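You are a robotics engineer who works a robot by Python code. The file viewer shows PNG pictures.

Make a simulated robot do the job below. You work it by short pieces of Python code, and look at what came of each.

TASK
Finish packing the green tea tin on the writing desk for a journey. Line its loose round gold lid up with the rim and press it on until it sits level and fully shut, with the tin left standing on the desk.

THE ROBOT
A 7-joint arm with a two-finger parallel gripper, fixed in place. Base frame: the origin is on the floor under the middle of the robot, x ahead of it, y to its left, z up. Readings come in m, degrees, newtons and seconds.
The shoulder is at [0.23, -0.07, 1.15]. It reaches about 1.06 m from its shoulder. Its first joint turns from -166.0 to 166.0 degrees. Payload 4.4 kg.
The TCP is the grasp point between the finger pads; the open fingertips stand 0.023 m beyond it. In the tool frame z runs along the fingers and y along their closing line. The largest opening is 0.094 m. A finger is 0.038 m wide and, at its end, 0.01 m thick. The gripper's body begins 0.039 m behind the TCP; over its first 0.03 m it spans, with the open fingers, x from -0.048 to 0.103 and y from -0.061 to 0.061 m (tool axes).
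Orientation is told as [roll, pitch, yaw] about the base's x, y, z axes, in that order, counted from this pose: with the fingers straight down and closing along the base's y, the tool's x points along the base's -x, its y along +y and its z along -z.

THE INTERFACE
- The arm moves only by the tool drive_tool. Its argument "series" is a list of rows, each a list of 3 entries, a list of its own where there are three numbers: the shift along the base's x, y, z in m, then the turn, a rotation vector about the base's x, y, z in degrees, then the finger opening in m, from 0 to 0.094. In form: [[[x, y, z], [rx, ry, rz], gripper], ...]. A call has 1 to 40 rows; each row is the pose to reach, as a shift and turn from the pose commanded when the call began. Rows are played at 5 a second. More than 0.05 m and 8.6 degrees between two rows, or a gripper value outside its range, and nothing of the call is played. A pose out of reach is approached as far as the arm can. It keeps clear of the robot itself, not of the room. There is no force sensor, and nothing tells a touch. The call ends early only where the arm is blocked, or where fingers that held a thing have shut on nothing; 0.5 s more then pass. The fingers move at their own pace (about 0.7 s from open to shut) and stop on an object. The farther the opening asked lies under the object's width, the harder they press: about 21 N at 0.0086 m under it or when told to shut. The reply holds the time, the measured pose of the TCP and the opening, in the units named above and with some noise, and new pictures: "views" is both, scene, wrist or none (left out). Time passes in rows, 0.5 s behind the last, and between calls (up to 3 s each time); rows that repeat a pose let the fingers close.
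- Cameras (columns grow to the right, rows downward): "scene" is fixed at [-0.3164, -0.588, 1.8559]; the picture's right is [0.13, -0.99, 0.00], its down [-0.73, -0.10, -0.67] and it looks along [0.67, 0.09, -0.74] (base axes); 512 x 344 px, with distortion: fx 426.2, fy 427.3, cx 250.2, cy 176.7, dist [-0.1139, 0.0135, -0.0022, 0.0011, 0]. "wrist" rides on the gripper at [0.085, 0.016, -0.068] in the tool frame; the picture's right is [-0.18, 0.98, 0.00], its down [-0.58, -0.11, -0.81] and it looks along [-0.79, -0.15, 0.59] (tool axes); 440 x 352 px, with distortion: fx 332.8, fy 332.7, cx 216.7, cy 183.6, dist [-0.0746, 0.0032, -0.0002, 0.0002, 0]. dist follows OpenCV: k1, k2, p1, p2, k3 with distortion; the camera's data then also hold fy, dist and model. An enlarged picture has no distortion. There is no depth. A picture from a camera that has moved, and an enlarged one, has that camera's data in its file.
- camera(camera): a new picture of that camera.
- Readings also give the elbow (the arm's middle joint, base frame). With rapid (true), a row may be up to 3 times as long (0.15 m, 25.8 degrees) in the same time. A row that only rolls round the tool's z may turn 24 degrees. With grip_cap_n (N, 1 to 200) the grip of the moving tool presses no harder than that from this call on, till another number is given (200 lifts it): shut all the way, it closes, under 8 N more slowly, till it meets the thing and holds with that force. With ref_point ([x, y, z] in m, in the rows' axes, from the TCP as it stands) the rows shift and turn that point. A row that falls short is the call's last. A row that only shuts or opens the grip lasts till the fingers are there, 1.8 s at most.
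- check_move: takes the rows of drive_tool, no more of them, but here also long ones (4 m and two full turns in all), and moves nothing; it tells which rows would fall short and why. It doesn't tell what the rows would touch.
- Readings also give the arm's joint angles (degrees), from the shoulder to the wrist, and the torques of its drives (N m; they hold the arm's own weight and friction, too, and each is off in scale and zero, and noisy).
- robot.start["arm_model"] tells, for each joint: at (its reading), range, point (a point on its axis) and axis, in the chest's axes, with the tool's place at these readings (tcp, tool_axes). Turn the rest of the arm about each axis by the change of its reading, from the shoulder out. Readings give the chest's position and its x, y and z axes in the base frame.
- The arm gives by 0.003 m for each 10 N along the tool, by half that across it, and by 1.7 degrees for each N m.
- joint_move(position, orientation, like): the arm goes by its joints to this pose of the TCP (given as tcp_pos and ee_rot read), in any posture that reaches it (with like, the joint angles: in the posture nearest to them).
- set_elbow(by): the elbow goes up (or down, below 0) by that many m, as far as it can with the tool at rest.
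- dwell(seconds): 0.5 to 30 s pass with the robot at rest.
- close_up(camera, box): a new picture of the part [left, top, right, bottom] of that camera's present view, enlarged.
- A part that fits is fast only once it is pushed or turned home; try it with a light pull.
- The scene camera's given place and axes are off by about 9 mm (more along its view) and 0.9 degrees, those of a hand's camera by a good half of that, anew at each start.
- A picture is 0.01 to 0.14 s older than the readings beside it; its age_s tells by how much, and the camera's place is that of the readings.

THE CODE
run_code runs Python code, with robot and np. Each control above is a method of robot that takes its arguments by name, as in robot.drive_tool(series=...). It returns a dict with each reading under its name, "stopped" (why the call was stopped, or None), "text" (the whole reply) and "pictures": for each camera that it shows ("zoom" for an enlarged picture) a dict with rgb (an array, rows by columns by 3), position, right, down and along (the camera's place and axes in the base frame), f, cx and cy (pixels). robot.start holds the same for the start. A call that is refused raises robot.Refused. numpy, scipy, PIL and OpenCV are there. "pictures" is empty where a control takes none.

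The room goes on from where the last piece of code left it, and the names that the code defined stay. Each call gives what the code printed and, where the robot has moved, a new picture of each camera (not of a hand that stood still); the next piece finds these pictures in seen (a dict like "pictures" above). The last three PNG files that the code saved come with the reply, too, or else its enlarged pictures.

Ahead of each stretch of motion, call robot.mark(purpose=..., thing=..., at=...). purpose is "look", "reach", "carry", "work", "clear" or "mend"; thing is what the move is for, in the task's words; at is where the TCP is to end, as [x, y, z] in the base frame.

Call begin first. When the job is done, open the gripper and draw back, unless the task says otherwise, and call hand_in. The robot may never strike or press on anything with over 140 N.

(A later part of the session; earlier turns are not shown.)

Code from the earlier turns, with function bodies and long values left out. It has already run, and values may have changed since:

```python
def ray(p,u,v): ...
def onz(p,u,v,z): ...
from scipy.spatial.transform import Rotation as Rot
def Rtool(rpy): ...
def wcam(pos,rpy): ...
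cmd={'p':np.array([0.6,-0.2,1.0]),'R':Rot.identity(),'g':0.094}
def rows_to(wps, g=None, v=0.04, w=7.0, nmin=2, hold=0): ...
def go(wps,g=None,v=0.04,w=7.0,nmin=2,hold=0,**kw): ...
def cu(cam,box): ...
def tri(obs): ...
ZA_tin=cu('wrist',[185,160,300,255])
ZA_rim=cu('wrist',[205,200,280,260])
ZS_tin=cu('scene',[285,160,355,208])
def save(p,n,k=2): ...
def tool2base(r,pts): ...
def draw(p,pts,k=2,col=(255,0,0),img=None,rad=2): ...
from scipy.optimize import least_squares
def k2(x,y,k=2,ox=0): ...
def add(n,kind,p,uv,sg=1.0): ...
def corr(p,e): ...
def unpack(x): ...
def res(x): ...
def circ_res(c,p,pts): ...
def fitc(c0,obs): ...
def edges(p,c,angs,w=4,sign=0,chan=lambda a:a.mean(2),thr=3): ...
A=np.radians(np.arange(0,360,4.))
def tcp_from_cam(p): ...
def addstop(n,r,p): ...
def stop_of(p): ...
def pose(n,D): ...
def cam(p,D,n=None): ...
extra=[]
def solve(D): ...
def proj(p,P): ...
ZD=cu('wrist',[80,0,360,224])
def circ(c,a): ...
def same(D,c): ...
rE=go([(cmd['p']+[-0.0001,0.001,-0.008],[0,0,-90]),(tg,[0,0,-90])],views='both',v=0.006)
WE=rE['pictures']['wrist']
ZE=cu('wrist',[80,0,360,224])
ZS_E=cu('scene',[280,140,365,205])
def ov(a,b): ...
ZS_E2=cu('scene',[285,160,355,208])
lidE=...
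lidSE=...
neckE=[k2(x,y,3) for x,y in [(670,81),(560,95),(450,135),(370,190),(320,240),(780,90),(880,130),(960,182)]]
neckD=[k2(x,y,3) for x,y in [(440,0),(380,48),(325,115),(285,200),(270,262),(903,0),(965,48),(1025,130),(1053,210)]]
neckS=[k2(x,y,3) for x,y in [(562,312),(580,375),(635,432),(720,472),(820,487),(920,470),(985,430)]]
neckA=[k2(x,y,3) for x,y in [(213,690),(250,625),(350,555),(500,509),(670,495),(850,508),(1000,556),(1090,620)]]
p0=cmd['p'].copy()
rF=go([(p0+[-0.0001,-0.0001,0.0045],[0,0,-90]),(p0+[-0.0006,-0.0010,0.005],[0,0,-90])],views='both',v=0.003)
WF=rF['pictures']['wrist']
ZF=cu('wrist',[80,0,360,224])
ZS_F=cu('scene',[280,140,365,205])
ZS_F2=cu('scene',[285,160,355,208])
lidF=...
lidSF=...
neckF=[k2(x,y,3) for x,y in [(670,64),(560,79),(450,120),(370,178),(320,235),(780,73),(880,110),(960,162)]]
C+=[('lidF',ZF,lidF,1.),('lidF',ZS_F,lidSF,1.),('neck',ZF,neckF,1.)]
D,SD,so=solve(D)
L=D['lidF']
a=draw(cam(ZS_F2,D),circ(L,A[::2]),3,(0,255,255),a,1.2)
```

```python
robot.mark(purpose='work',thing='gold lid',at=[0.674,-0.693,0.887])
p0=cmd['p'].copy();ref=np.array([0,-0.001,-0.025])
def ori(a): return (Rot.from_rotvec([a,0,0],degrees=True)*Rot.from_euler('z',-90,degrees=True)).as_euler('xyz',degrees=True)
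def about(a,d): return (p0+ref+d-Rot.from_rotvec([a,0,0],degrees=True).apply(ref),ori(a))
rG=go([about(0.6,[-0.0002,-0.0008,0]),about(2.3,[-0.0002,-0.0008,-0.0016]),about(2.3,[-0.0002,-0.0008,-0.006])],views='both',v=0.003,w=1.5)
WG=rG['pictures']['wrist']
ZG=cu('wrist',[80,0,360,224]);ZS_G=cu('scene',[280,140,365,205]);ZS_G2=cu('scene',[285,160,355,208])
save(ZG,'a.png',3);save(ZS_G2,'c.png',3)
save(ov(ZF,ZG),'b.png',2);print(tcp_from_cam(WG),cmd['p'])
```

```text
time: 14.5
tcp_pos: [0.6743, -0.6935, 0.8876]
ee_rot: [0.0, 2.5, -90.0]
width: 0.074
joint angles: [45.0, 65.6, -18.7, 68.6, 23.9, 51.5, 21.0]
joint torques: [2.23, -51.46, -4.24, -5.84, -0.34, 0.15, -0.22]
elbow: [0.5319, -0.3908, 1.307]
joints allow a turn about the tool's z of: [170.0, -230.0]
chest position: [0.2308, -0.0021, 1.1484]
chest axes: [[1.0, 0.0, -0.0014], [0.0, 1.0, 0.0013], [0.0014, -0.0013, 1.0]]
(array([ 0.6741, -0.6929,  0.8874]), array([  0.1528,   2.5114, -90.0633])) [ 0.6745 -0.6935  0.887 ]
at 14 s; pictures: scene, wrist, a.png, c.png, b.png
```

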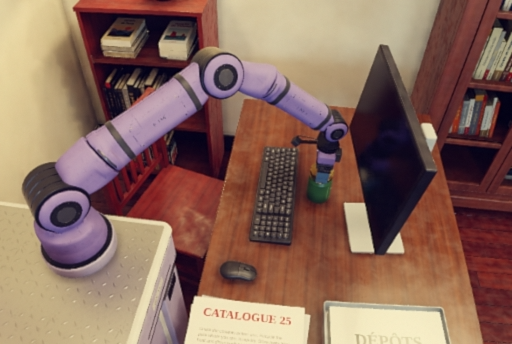

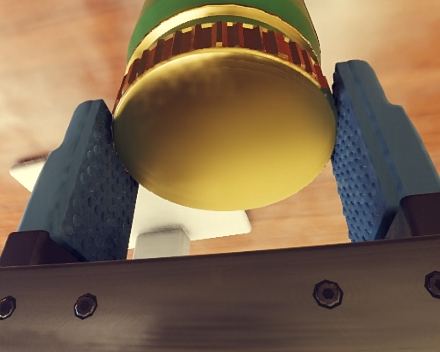

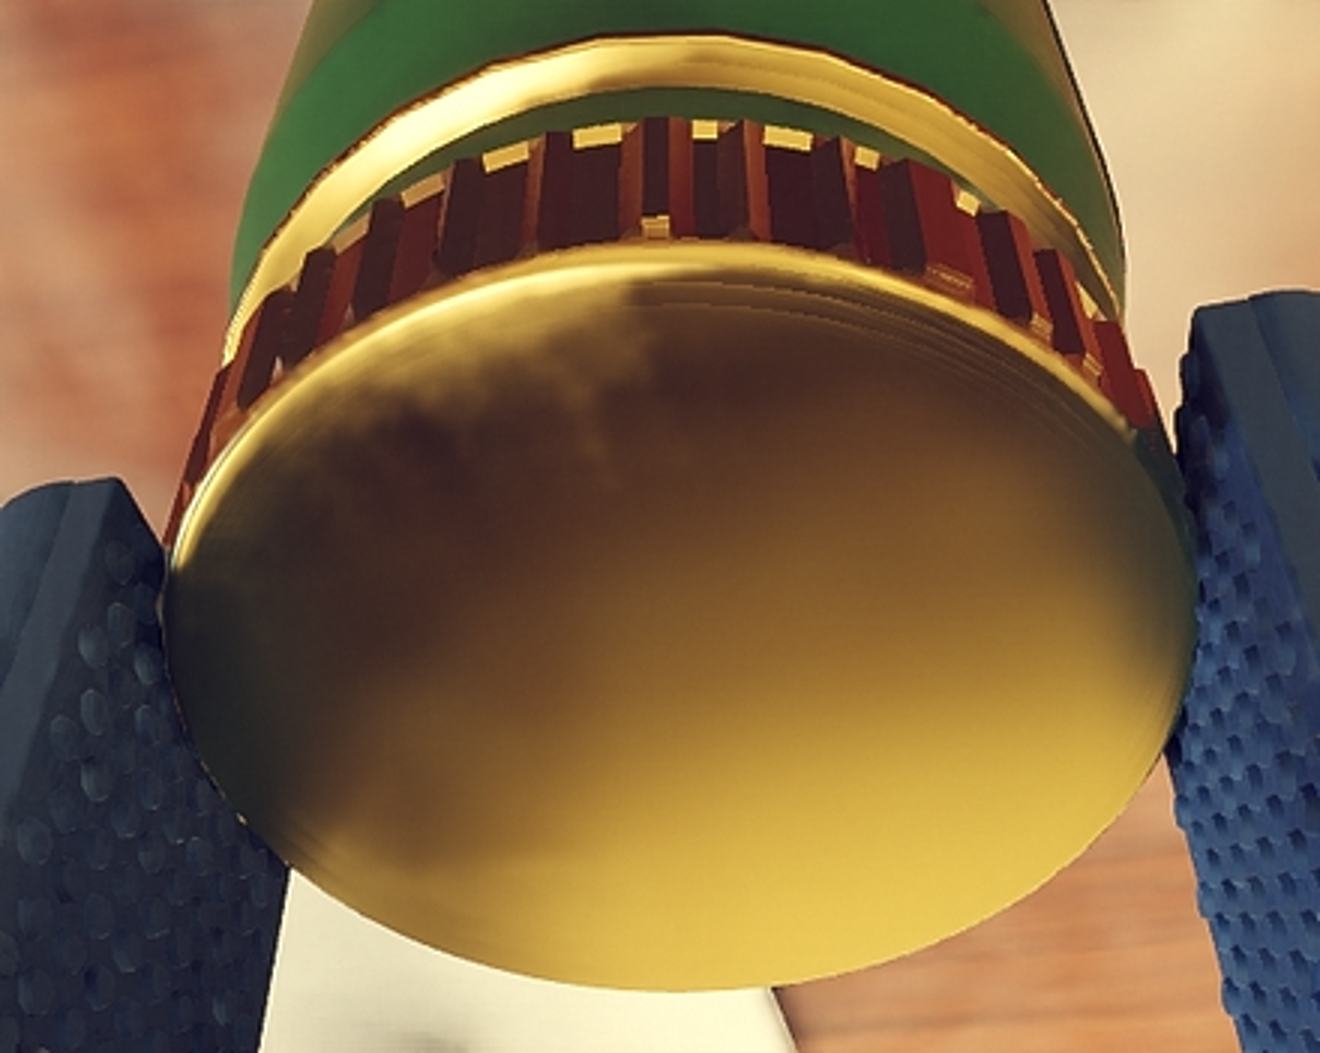

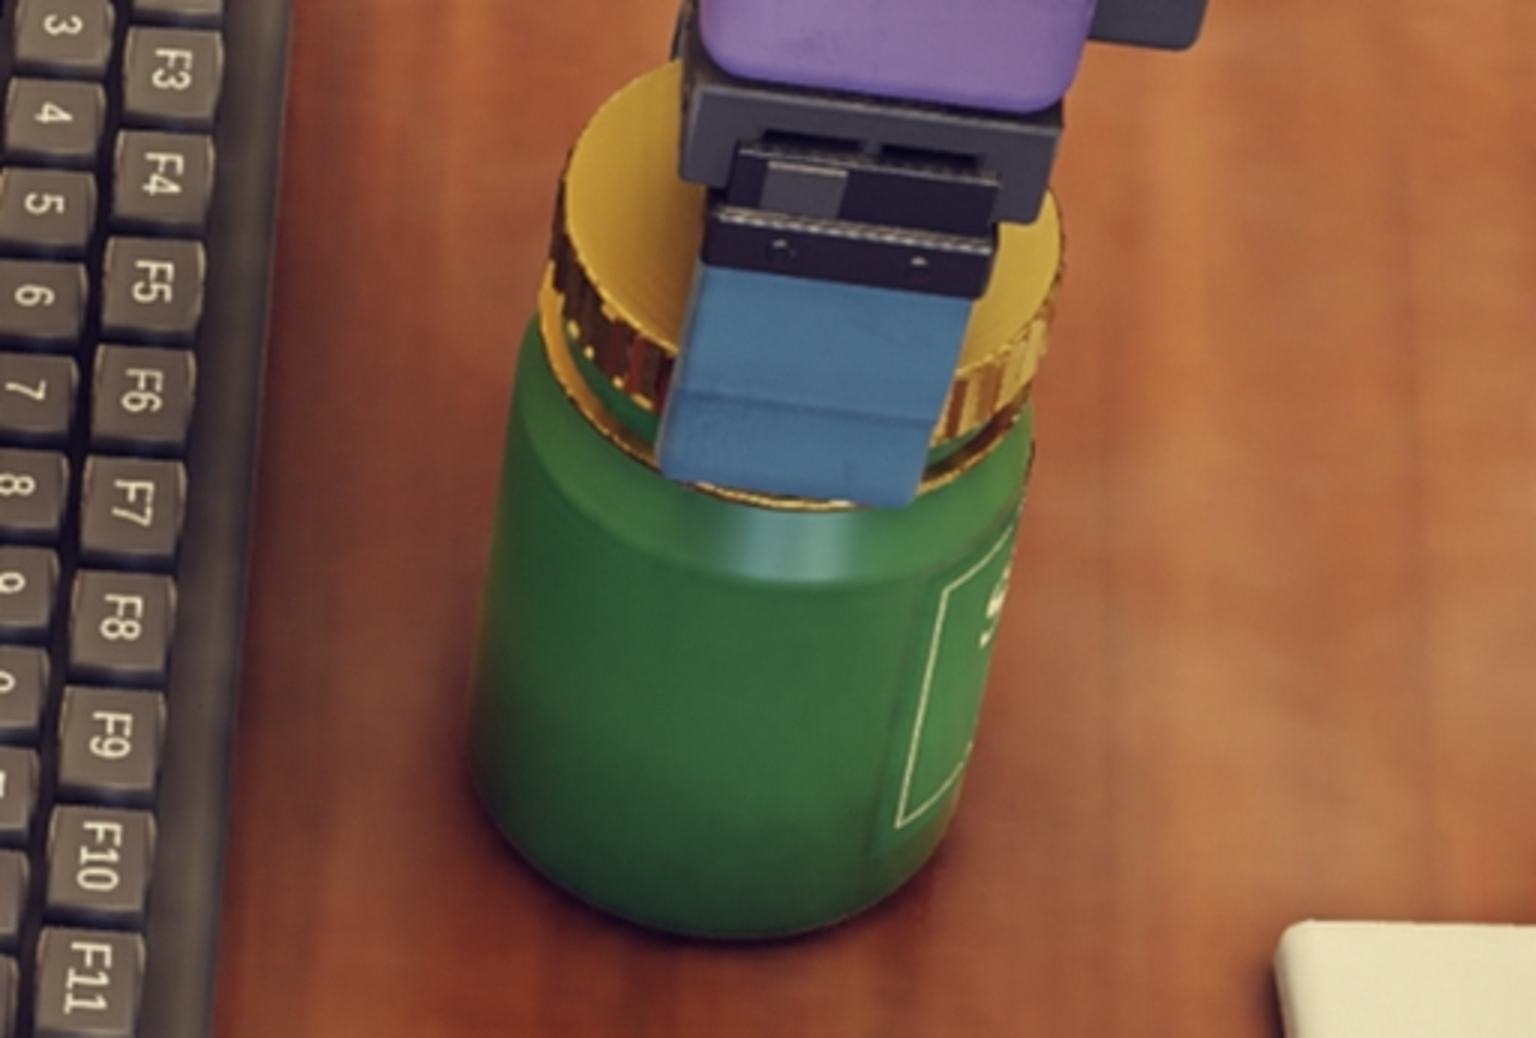

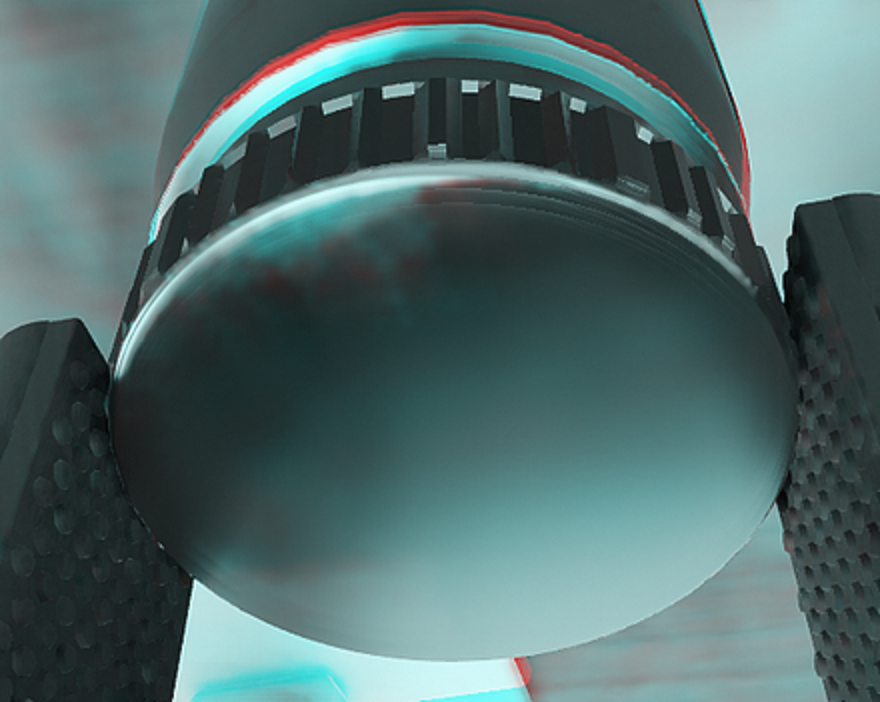

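```python
robot.mark(purpose='work',thing='gold lid',at=[0.674,-0.693,0.879])
rH=go([(cmd['p']+[0,0.0002,-0.016],ori(2.3))],views='both',v=0.004)
WH=rH['pictures']['wrist']
ZH=cu('wrist',[80,0,360,224]);ZS_H=cu('scene',[280,140,365,205]);ZS_H2=cu('scene',[285,160,355,208])
save(ZH,'a.png',3);save(ZS_H2,'c.png',3)
save(ov(ZG,ZH),'b.png',2);print(tcp_from_cam(WH),cmd['p'])
```

```text
time: 15.9
tcp_pos: [0.6737, -0.6949, 0.8808]
ee_rot: [-0.1, 2.4, -90.0]
width: 0.0745
joint angles: [45.2, 66.5, -18.6, 68.0, 24.0, 51.3, 21.0]
joint torques: [3.88, -36.65, -2.47, -4.87, -0.23, -0.86, -0.32]
elbow: [0.5372, -0.3963, 1.2999]
joints allow a turn about the tool's z of: [170.0, -230.0]
chest position: [0.2315, -0.0003, 1.1493]
chest axes: [[1.0, 0.0001, -0.0009], [-0.0001, 1.0, 0.0006], [0.0009, -0.0006, 1.0]]
(array([ 0.6735, -0.6935,  0.8788]), array([ -0.029 ,   2.5006, -89.9815])) [ 0.6745 -0.6933  0.871 ]
at 16 s; pictures: scene, wrist, a.png, c.png, b.png
```

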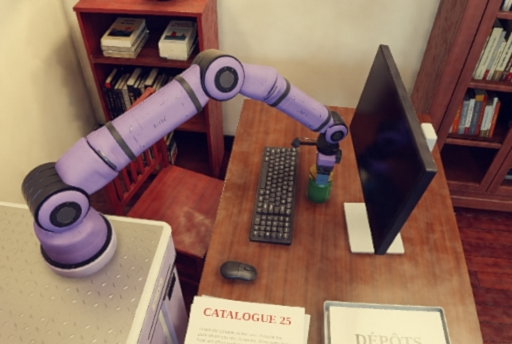

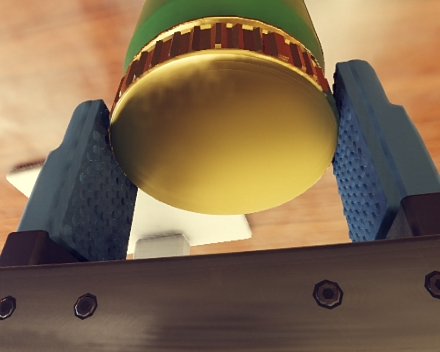

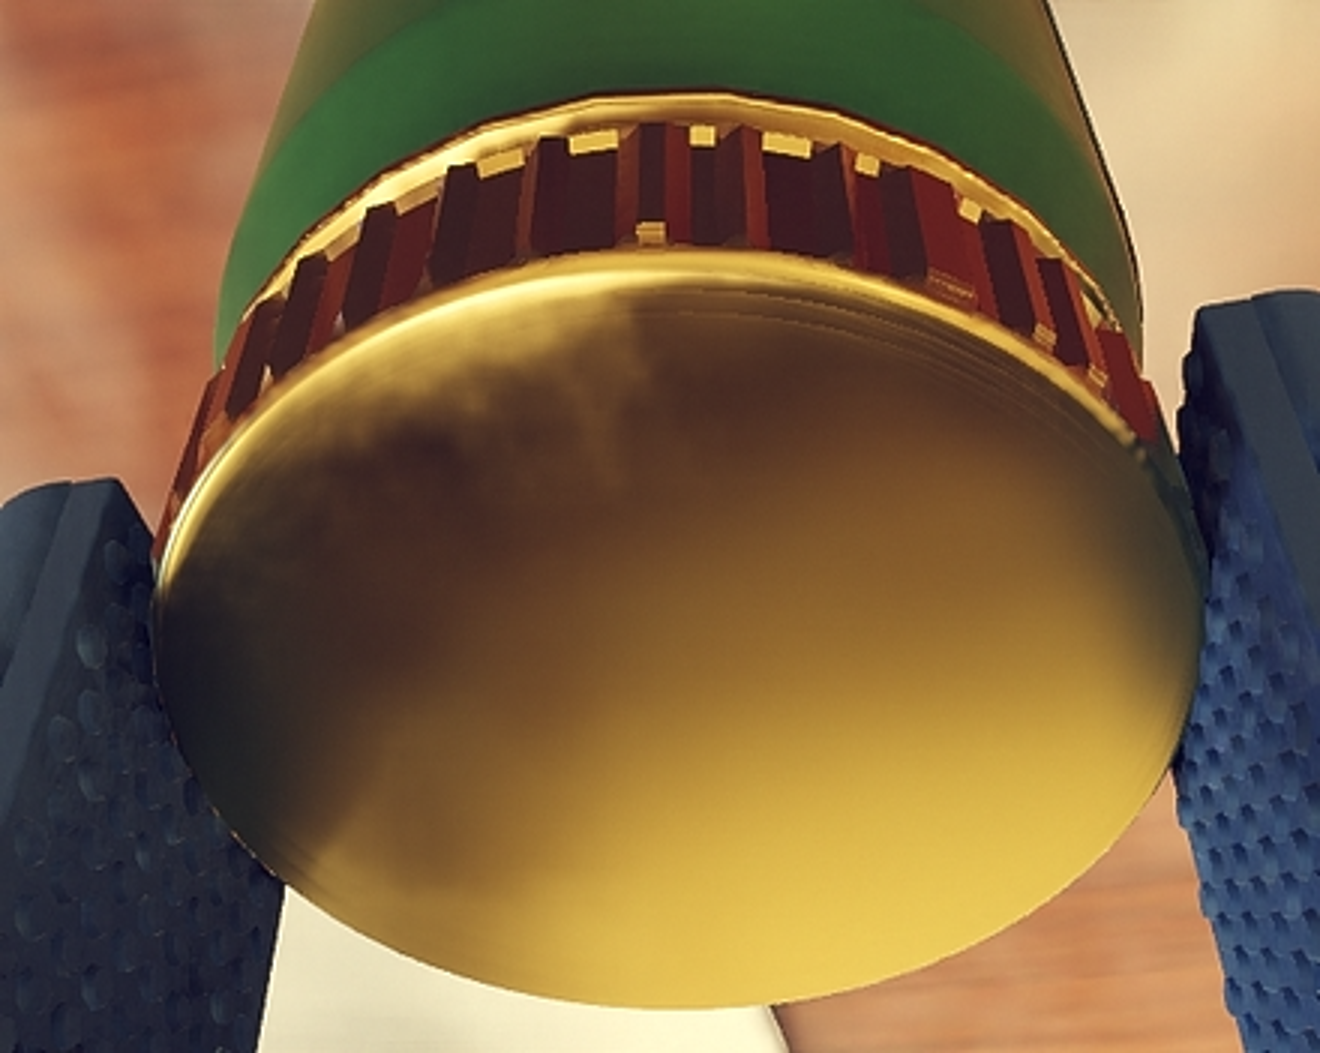

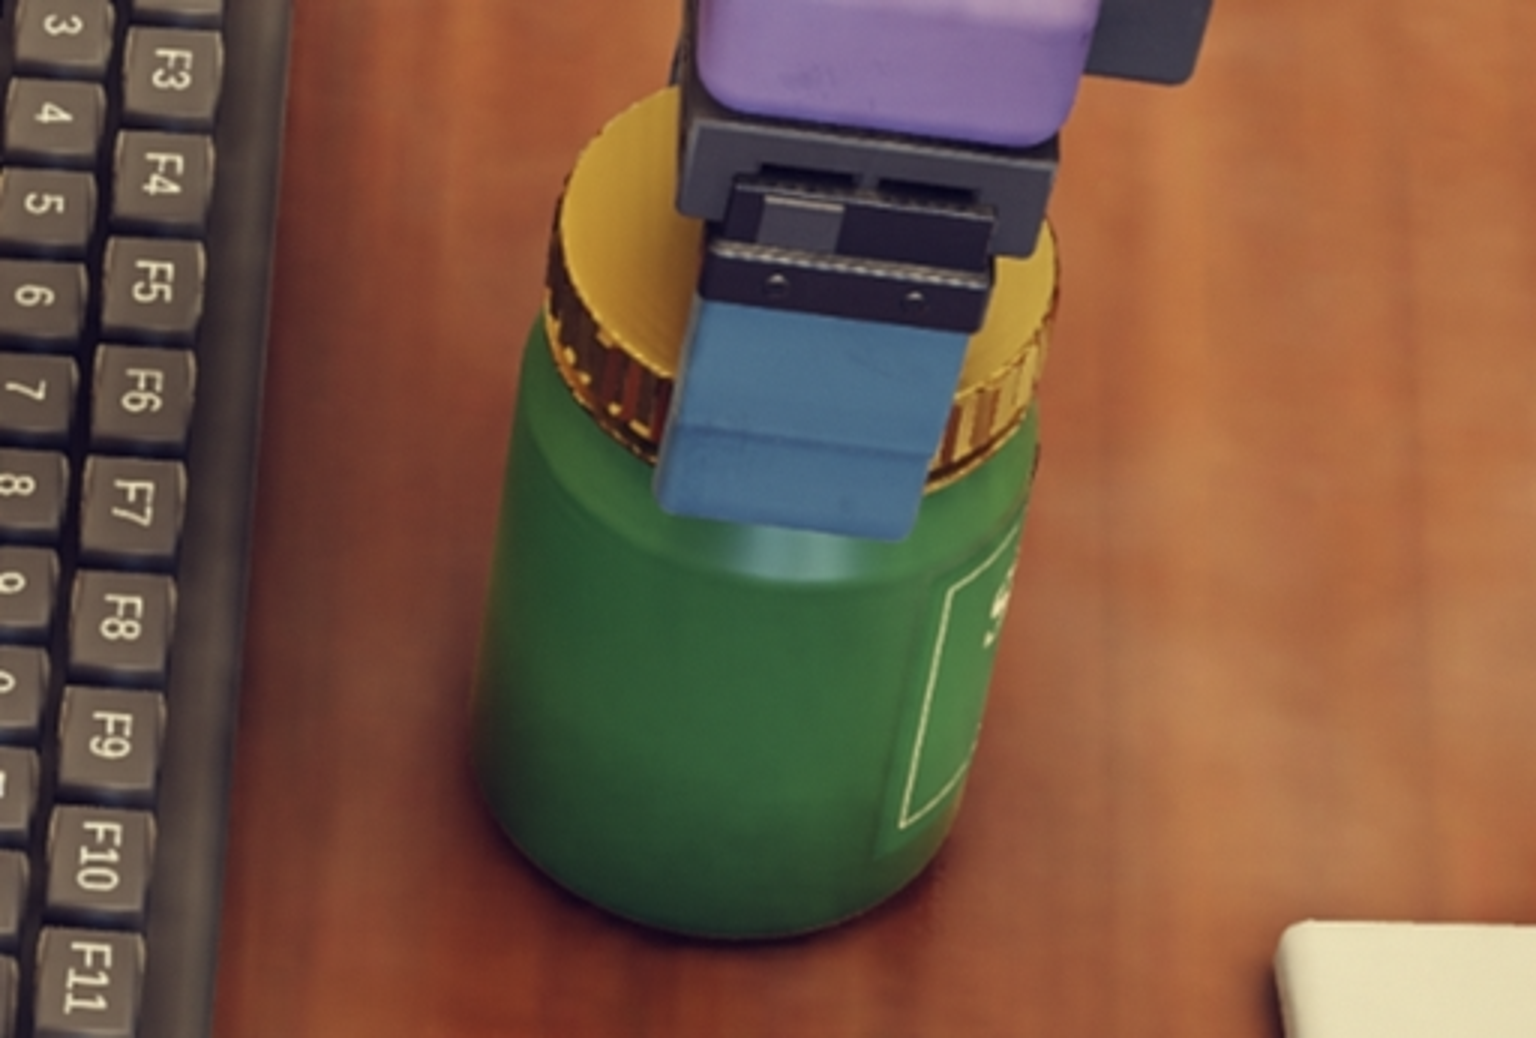

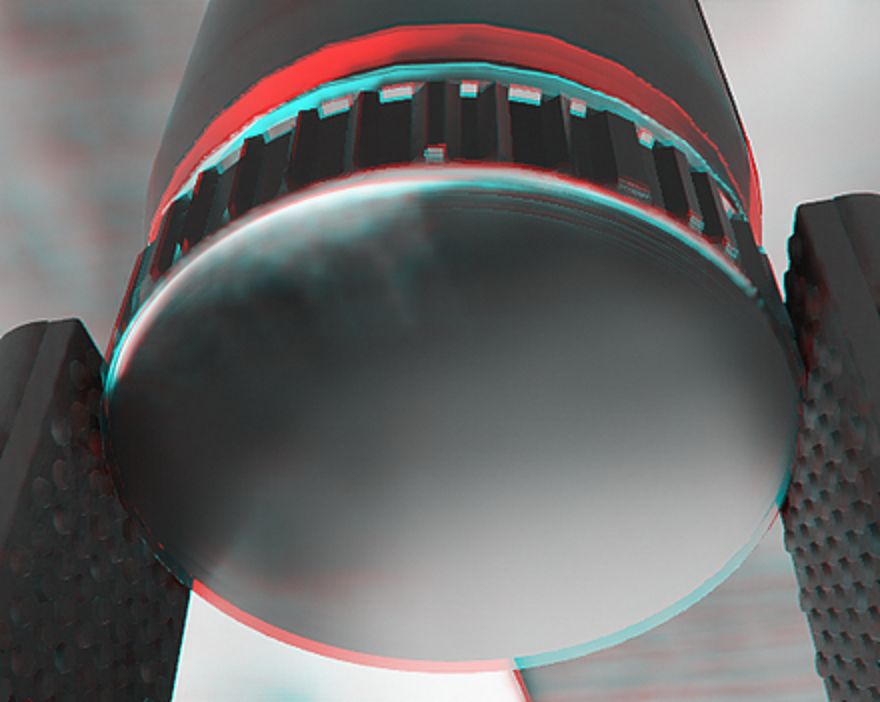

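```python
addstop('G',rG,WG);D['stG']=np.zeros(6);addstop('H',rH,WH);D['stH']=np.zeros(6)
lidH=[k2(x,y,3) for x,y in [(690,247),(520,263),(400,310),(270,394),(190,495),(158,655),(210,795),(290,885),(440,970),(680,1009),(880,981),(1050,895),(1168,765),(1204,630),(1080,383),(960,309),(830,262)]]
lidSH=[k2(x,y,3) for x,y in [(675,86),(615,118),(572,175),(561,235),(590,305),(668,377),(960,392),(1022,349),(1053,290),(1045,225)]]
D['lidH']=D['lidF']*[1,1,1,1,0,0]+[0,-.002,-.012,0,0,0]
C+=[('lidH',ZH,lidH,1.),('lidH',ZS_H2,lidSH,1.)]
extra.append(lambda D,c:np.r_[(D['lidH'][3]-D['lid'][3])/1e-4])
D,SD,so=solve(D);print(so.cost,len(so.fun))
for k in ('rim','neck','lid','lidH'):print(k,D[k],SD[k])
print(pose('H',D)[0],np.degrees(D['lidH'][4:]))
q=least_squares(lambda c:circ_res(np.r_[D['rim'][0],c,D['lid'][3]],cam(ZS_H2,D),lidSH),[-.694,.87],x_scale=.001);print('scene only',q.x)
ZH2=cu('wrist',[170,0,280,70]);ZH3=cu('wrist',[270,20,350,100]);ZS_H3=cu('scene',[303,163,338,187])
save(ZH2,'a.png',3);save(ZH3,'b.png',2);save(ZS_H3,'c.png',3)
# tin bottom
botA=[k2(x,y) for x,y in [(235,130),(270,85),(340,46),(430,31),(520,45),(585,85),(615,130)]]
q=least_squares(lambda c:circ_res(np.r_[D['rim'][:2],c],cam(ZA_tin,D),botA),[.75,.04],x_scale=.001);print('tin bottom',q.x)
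```

```text
58.91948696772803 474
rim [ 0.6738 -0.6934  0.8676  0.0348] [0.0006 0.0006 0.001  0.0001]
neck [ 0.6738 -0.6933  0.8533  0.035 ] [0.0006 0.0006 0.001  0.0001]
lid [ 0.35   -0.5675  0.765   0.0373] [0.0006 0.0006 0.001  0.0001]
lidH [ 0.6739 -0.694   0.8709  0.0373  0.0018 -0.0058] [0.0007 0.0006 0.0011 0.0001 0.0051 0.0053]
[ 0.6739 -0.6939  0.8799] [ 0.1035 -0.335 ]
scene only [-0.694   0.8709]
tin bottom [0.753  0.0397]
at 16 s; pictures: a.png, b.png, c.png
```

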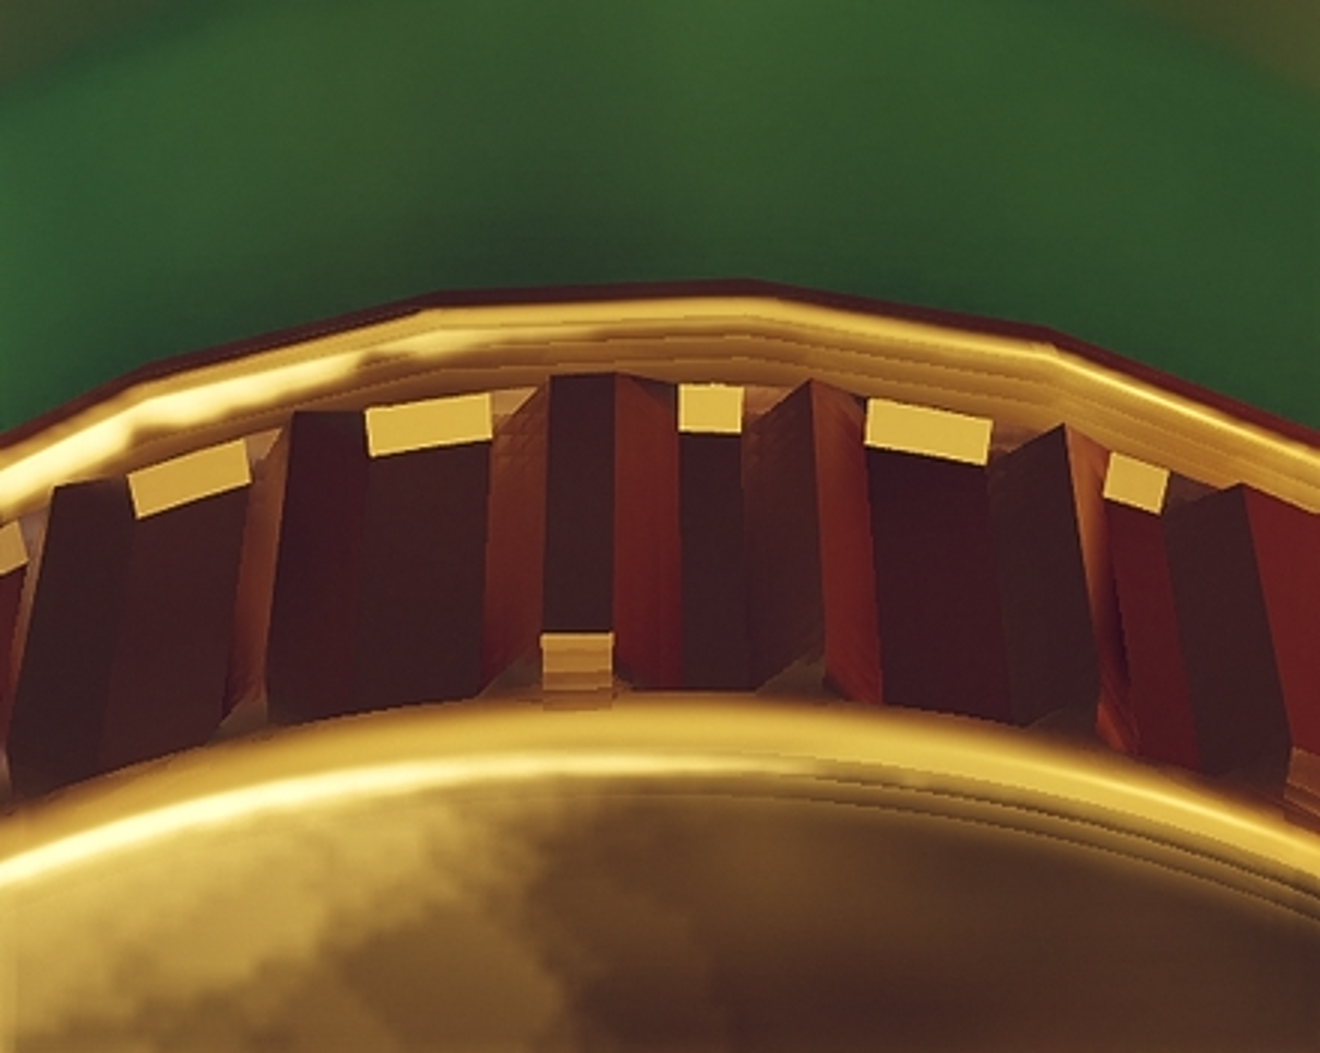

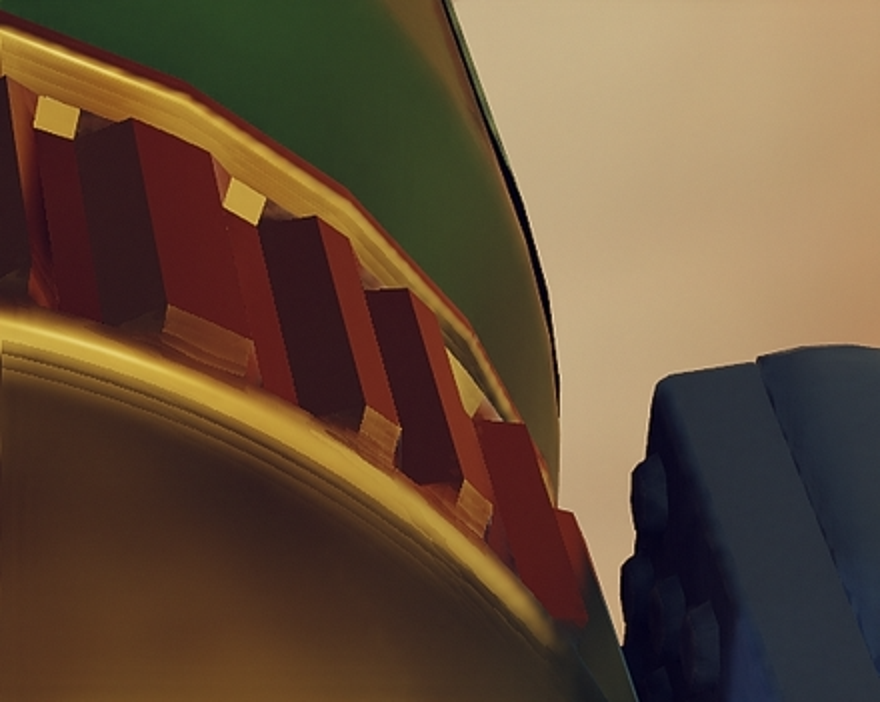

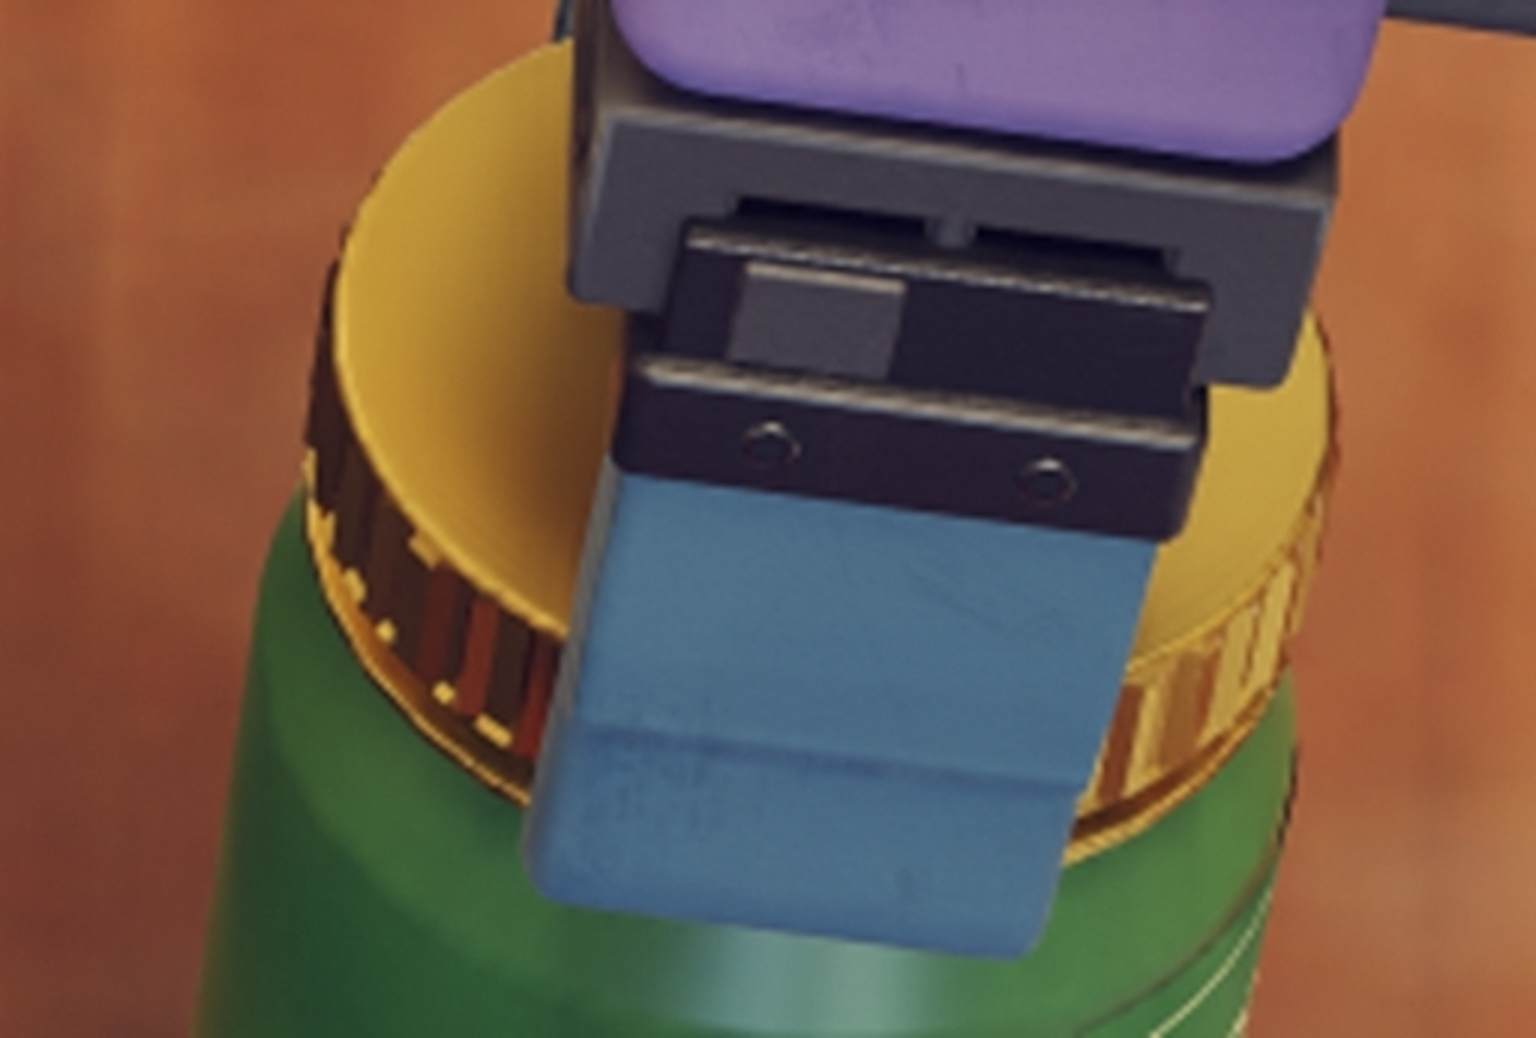

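```python
robot.mark(purpose='work',thing='gold lid',at=[0.674,-0.693,0.877])
rI=go([(cmd['p']+[0,0.0004,-0.007],ori(2.3))],views='both',v=0.003)
WI=rI['pictures']['wrist']
ZI=cu('wrist',[80,0,360,224]);ZS_I2=cu('scene',[285,160,355,208]);ZI2=cu('wrist',[170,0,280,70]);ZS_I3=cu('scene',[303,163,338,187])
save(ZI,'a.png',3);save(ZI2,'b.png',3);save(ZS_I3,'c.png',3)
print(tcp_from_cam(WI),cmd['p'])
```

```text
time: 17.0
tcp_pos: [0.6743, -0.6944, 0.8772]
ee_rot: [0.0, 2.1, -89.9]
width: 0.0744
joint angles: [45.2, 66.7, -18.6, 67.9, 24.0, 50.8, 21.0]
joint torques: [2.14, -25.87, -0.82, -0.92, -0.19, -0.51, -0.24]
elbow: [0.5355, -0.3946, 1.2983]
joints allow a turn about the tool's z of: [170.0, -230.0]
chest position: [0.2313, -0.0002, 1.1494]
chest axes: [[1.0, 0.0, -0.0007], [0.0, 1.0, 0.0004], [0.0007, -0.0004, 1.0]]
(array([ 0.6744, -0.6948,  0.8785]), array([  0.0533,   2.2531, -90.0611])) [ 0.6745 -0.6929  0.864 ]
at 17 s; pictures: scene, wrist, a.png, b.png, c.png
```

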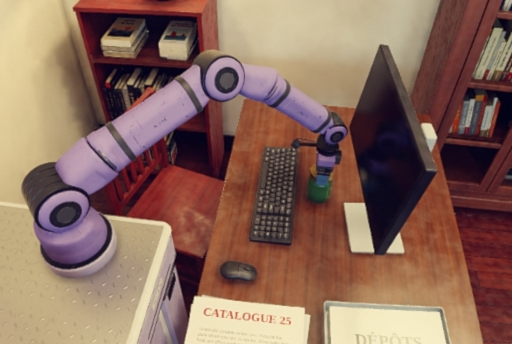

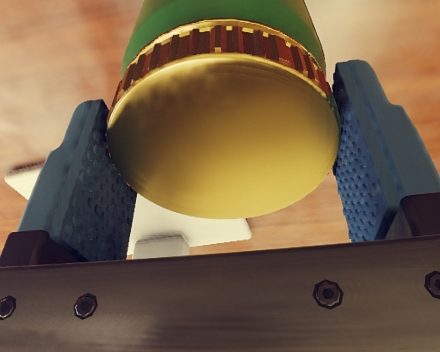

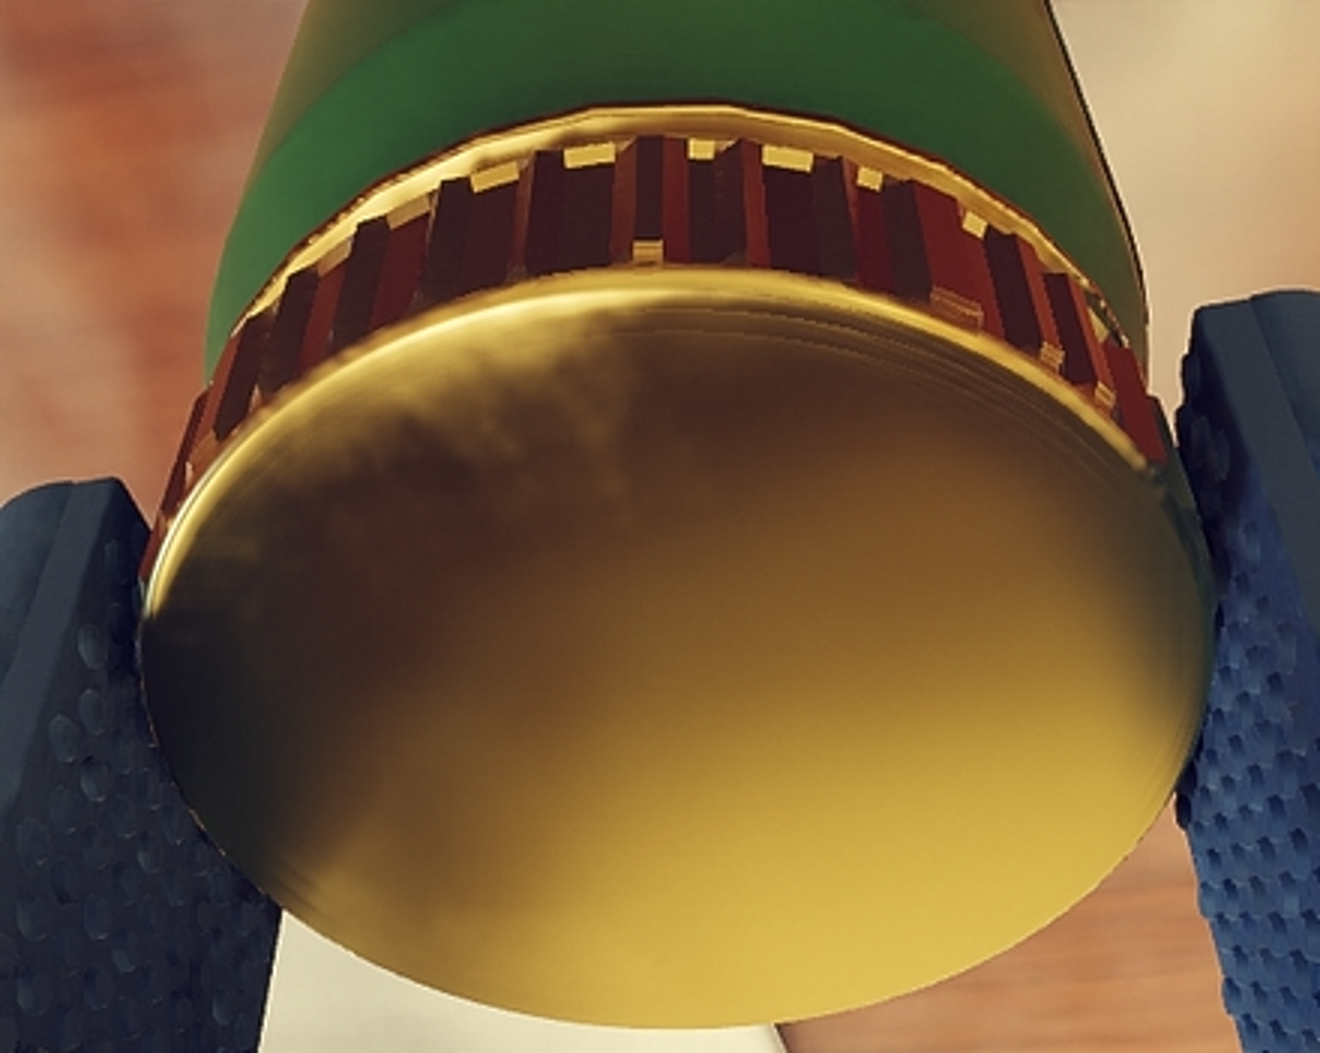

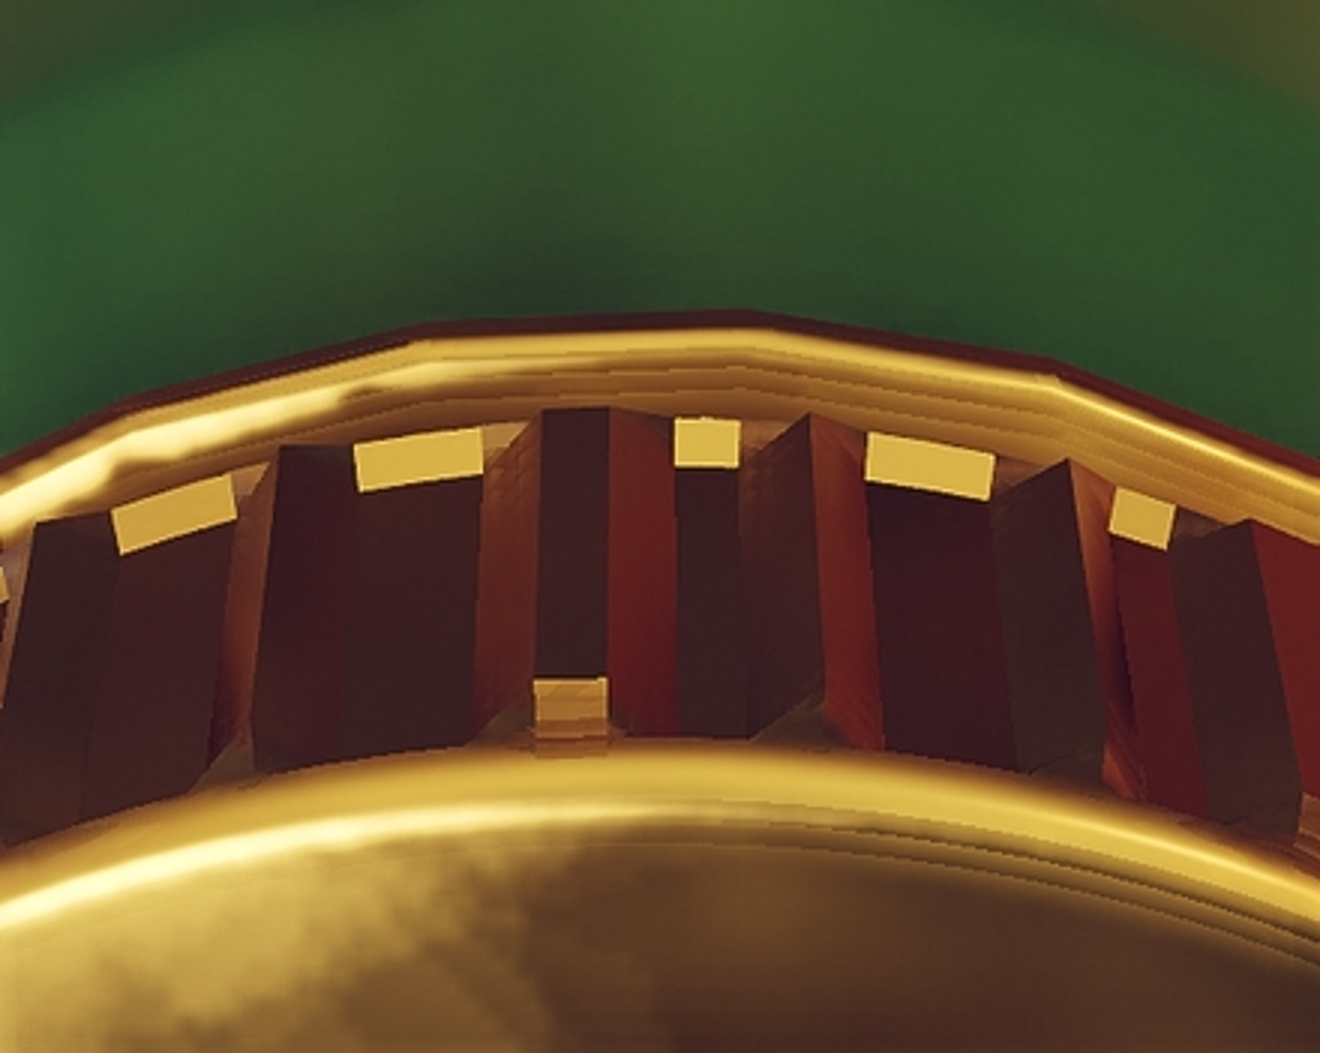

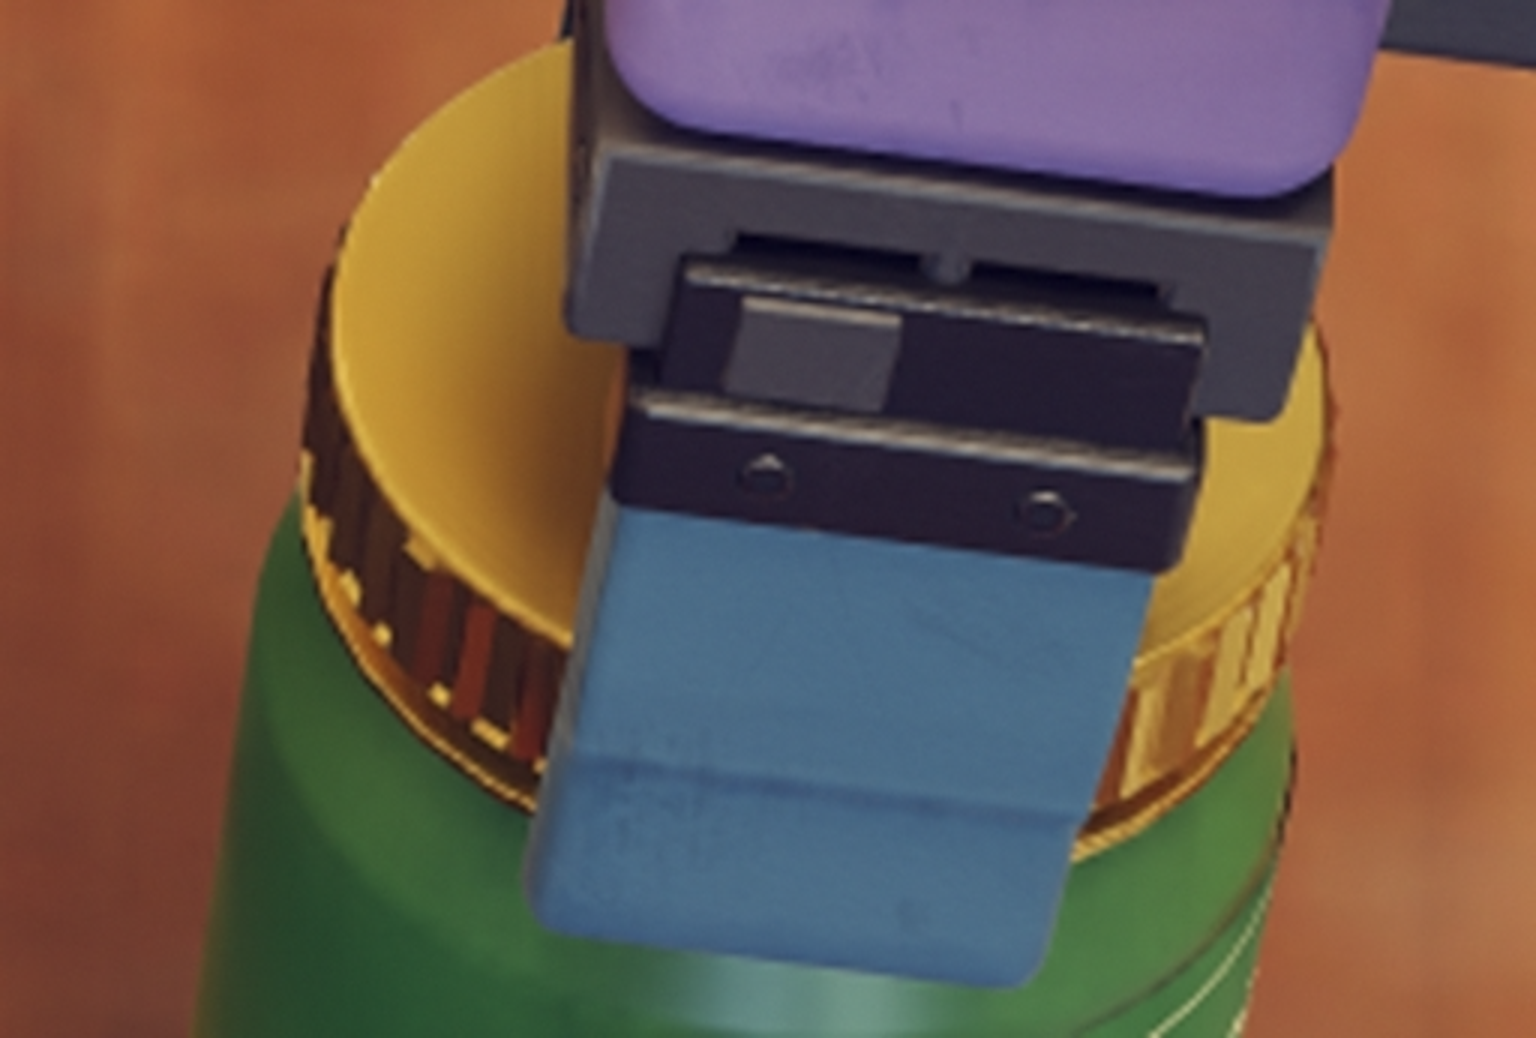

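```python
robot.mark(purpose='work',thing='gold lid',at=[0.674,-0.694,0.883])
rJ=go([(np.r_[cmd['p'][0],cmd['p'][1]-0.0006,0.883],ori(2.3))],views='both',v=0.005)
WJ=rJ['pictures']['wrist']
ZJ=cu('wrist',[80,0,360,224]);ZS_J2=cu('scene',[285,160,355,208]);ZJ2=cu('wrist',[170,0,280,70]);ZS_J3=cu('scene',[303,163,338,187])
save(ov(ZS_I2,ZS_J2),'a.png',3);save(ZJ2,'b.png',3);save(ZS_J3,'c.png',3)
print(tcp_from_cam(WJ),cmd['p'])
```

```text
time: 18.3
tcp_pos: [0.6754, -0.6934, 0.8836]
ee_rot: [-0.1, 2.4, -90.0]
width: 0.0744
joint angles: [45.0, 65.8, -18.6, 68.6, 23.8, 51.3, 21.0]
joint torques: [2.51, -52.86, -5.04, -6.59, -0.44, 0.08, -0.35]
elbow: [0.533, -0.394, 1.3034]
joints allow a turn about the tool's z of: [170.0, -230.0]
chest position: [0.2317, -0.0023, 1.1497]
chest axes: [[1.0, 0.0, -0.0014], [0.0, 1.0, 0.0013], [0.0014, -0.0013, 1.0]]
(array([ 0.6745, -0.6927,  0.8851]), array([  0.0368,   2.4733, -89.9987])) [ 0.6745 -0.6935  0.883 ]
at 18 s; pictures: scene, wrist, a.png, b.png, c.png
```

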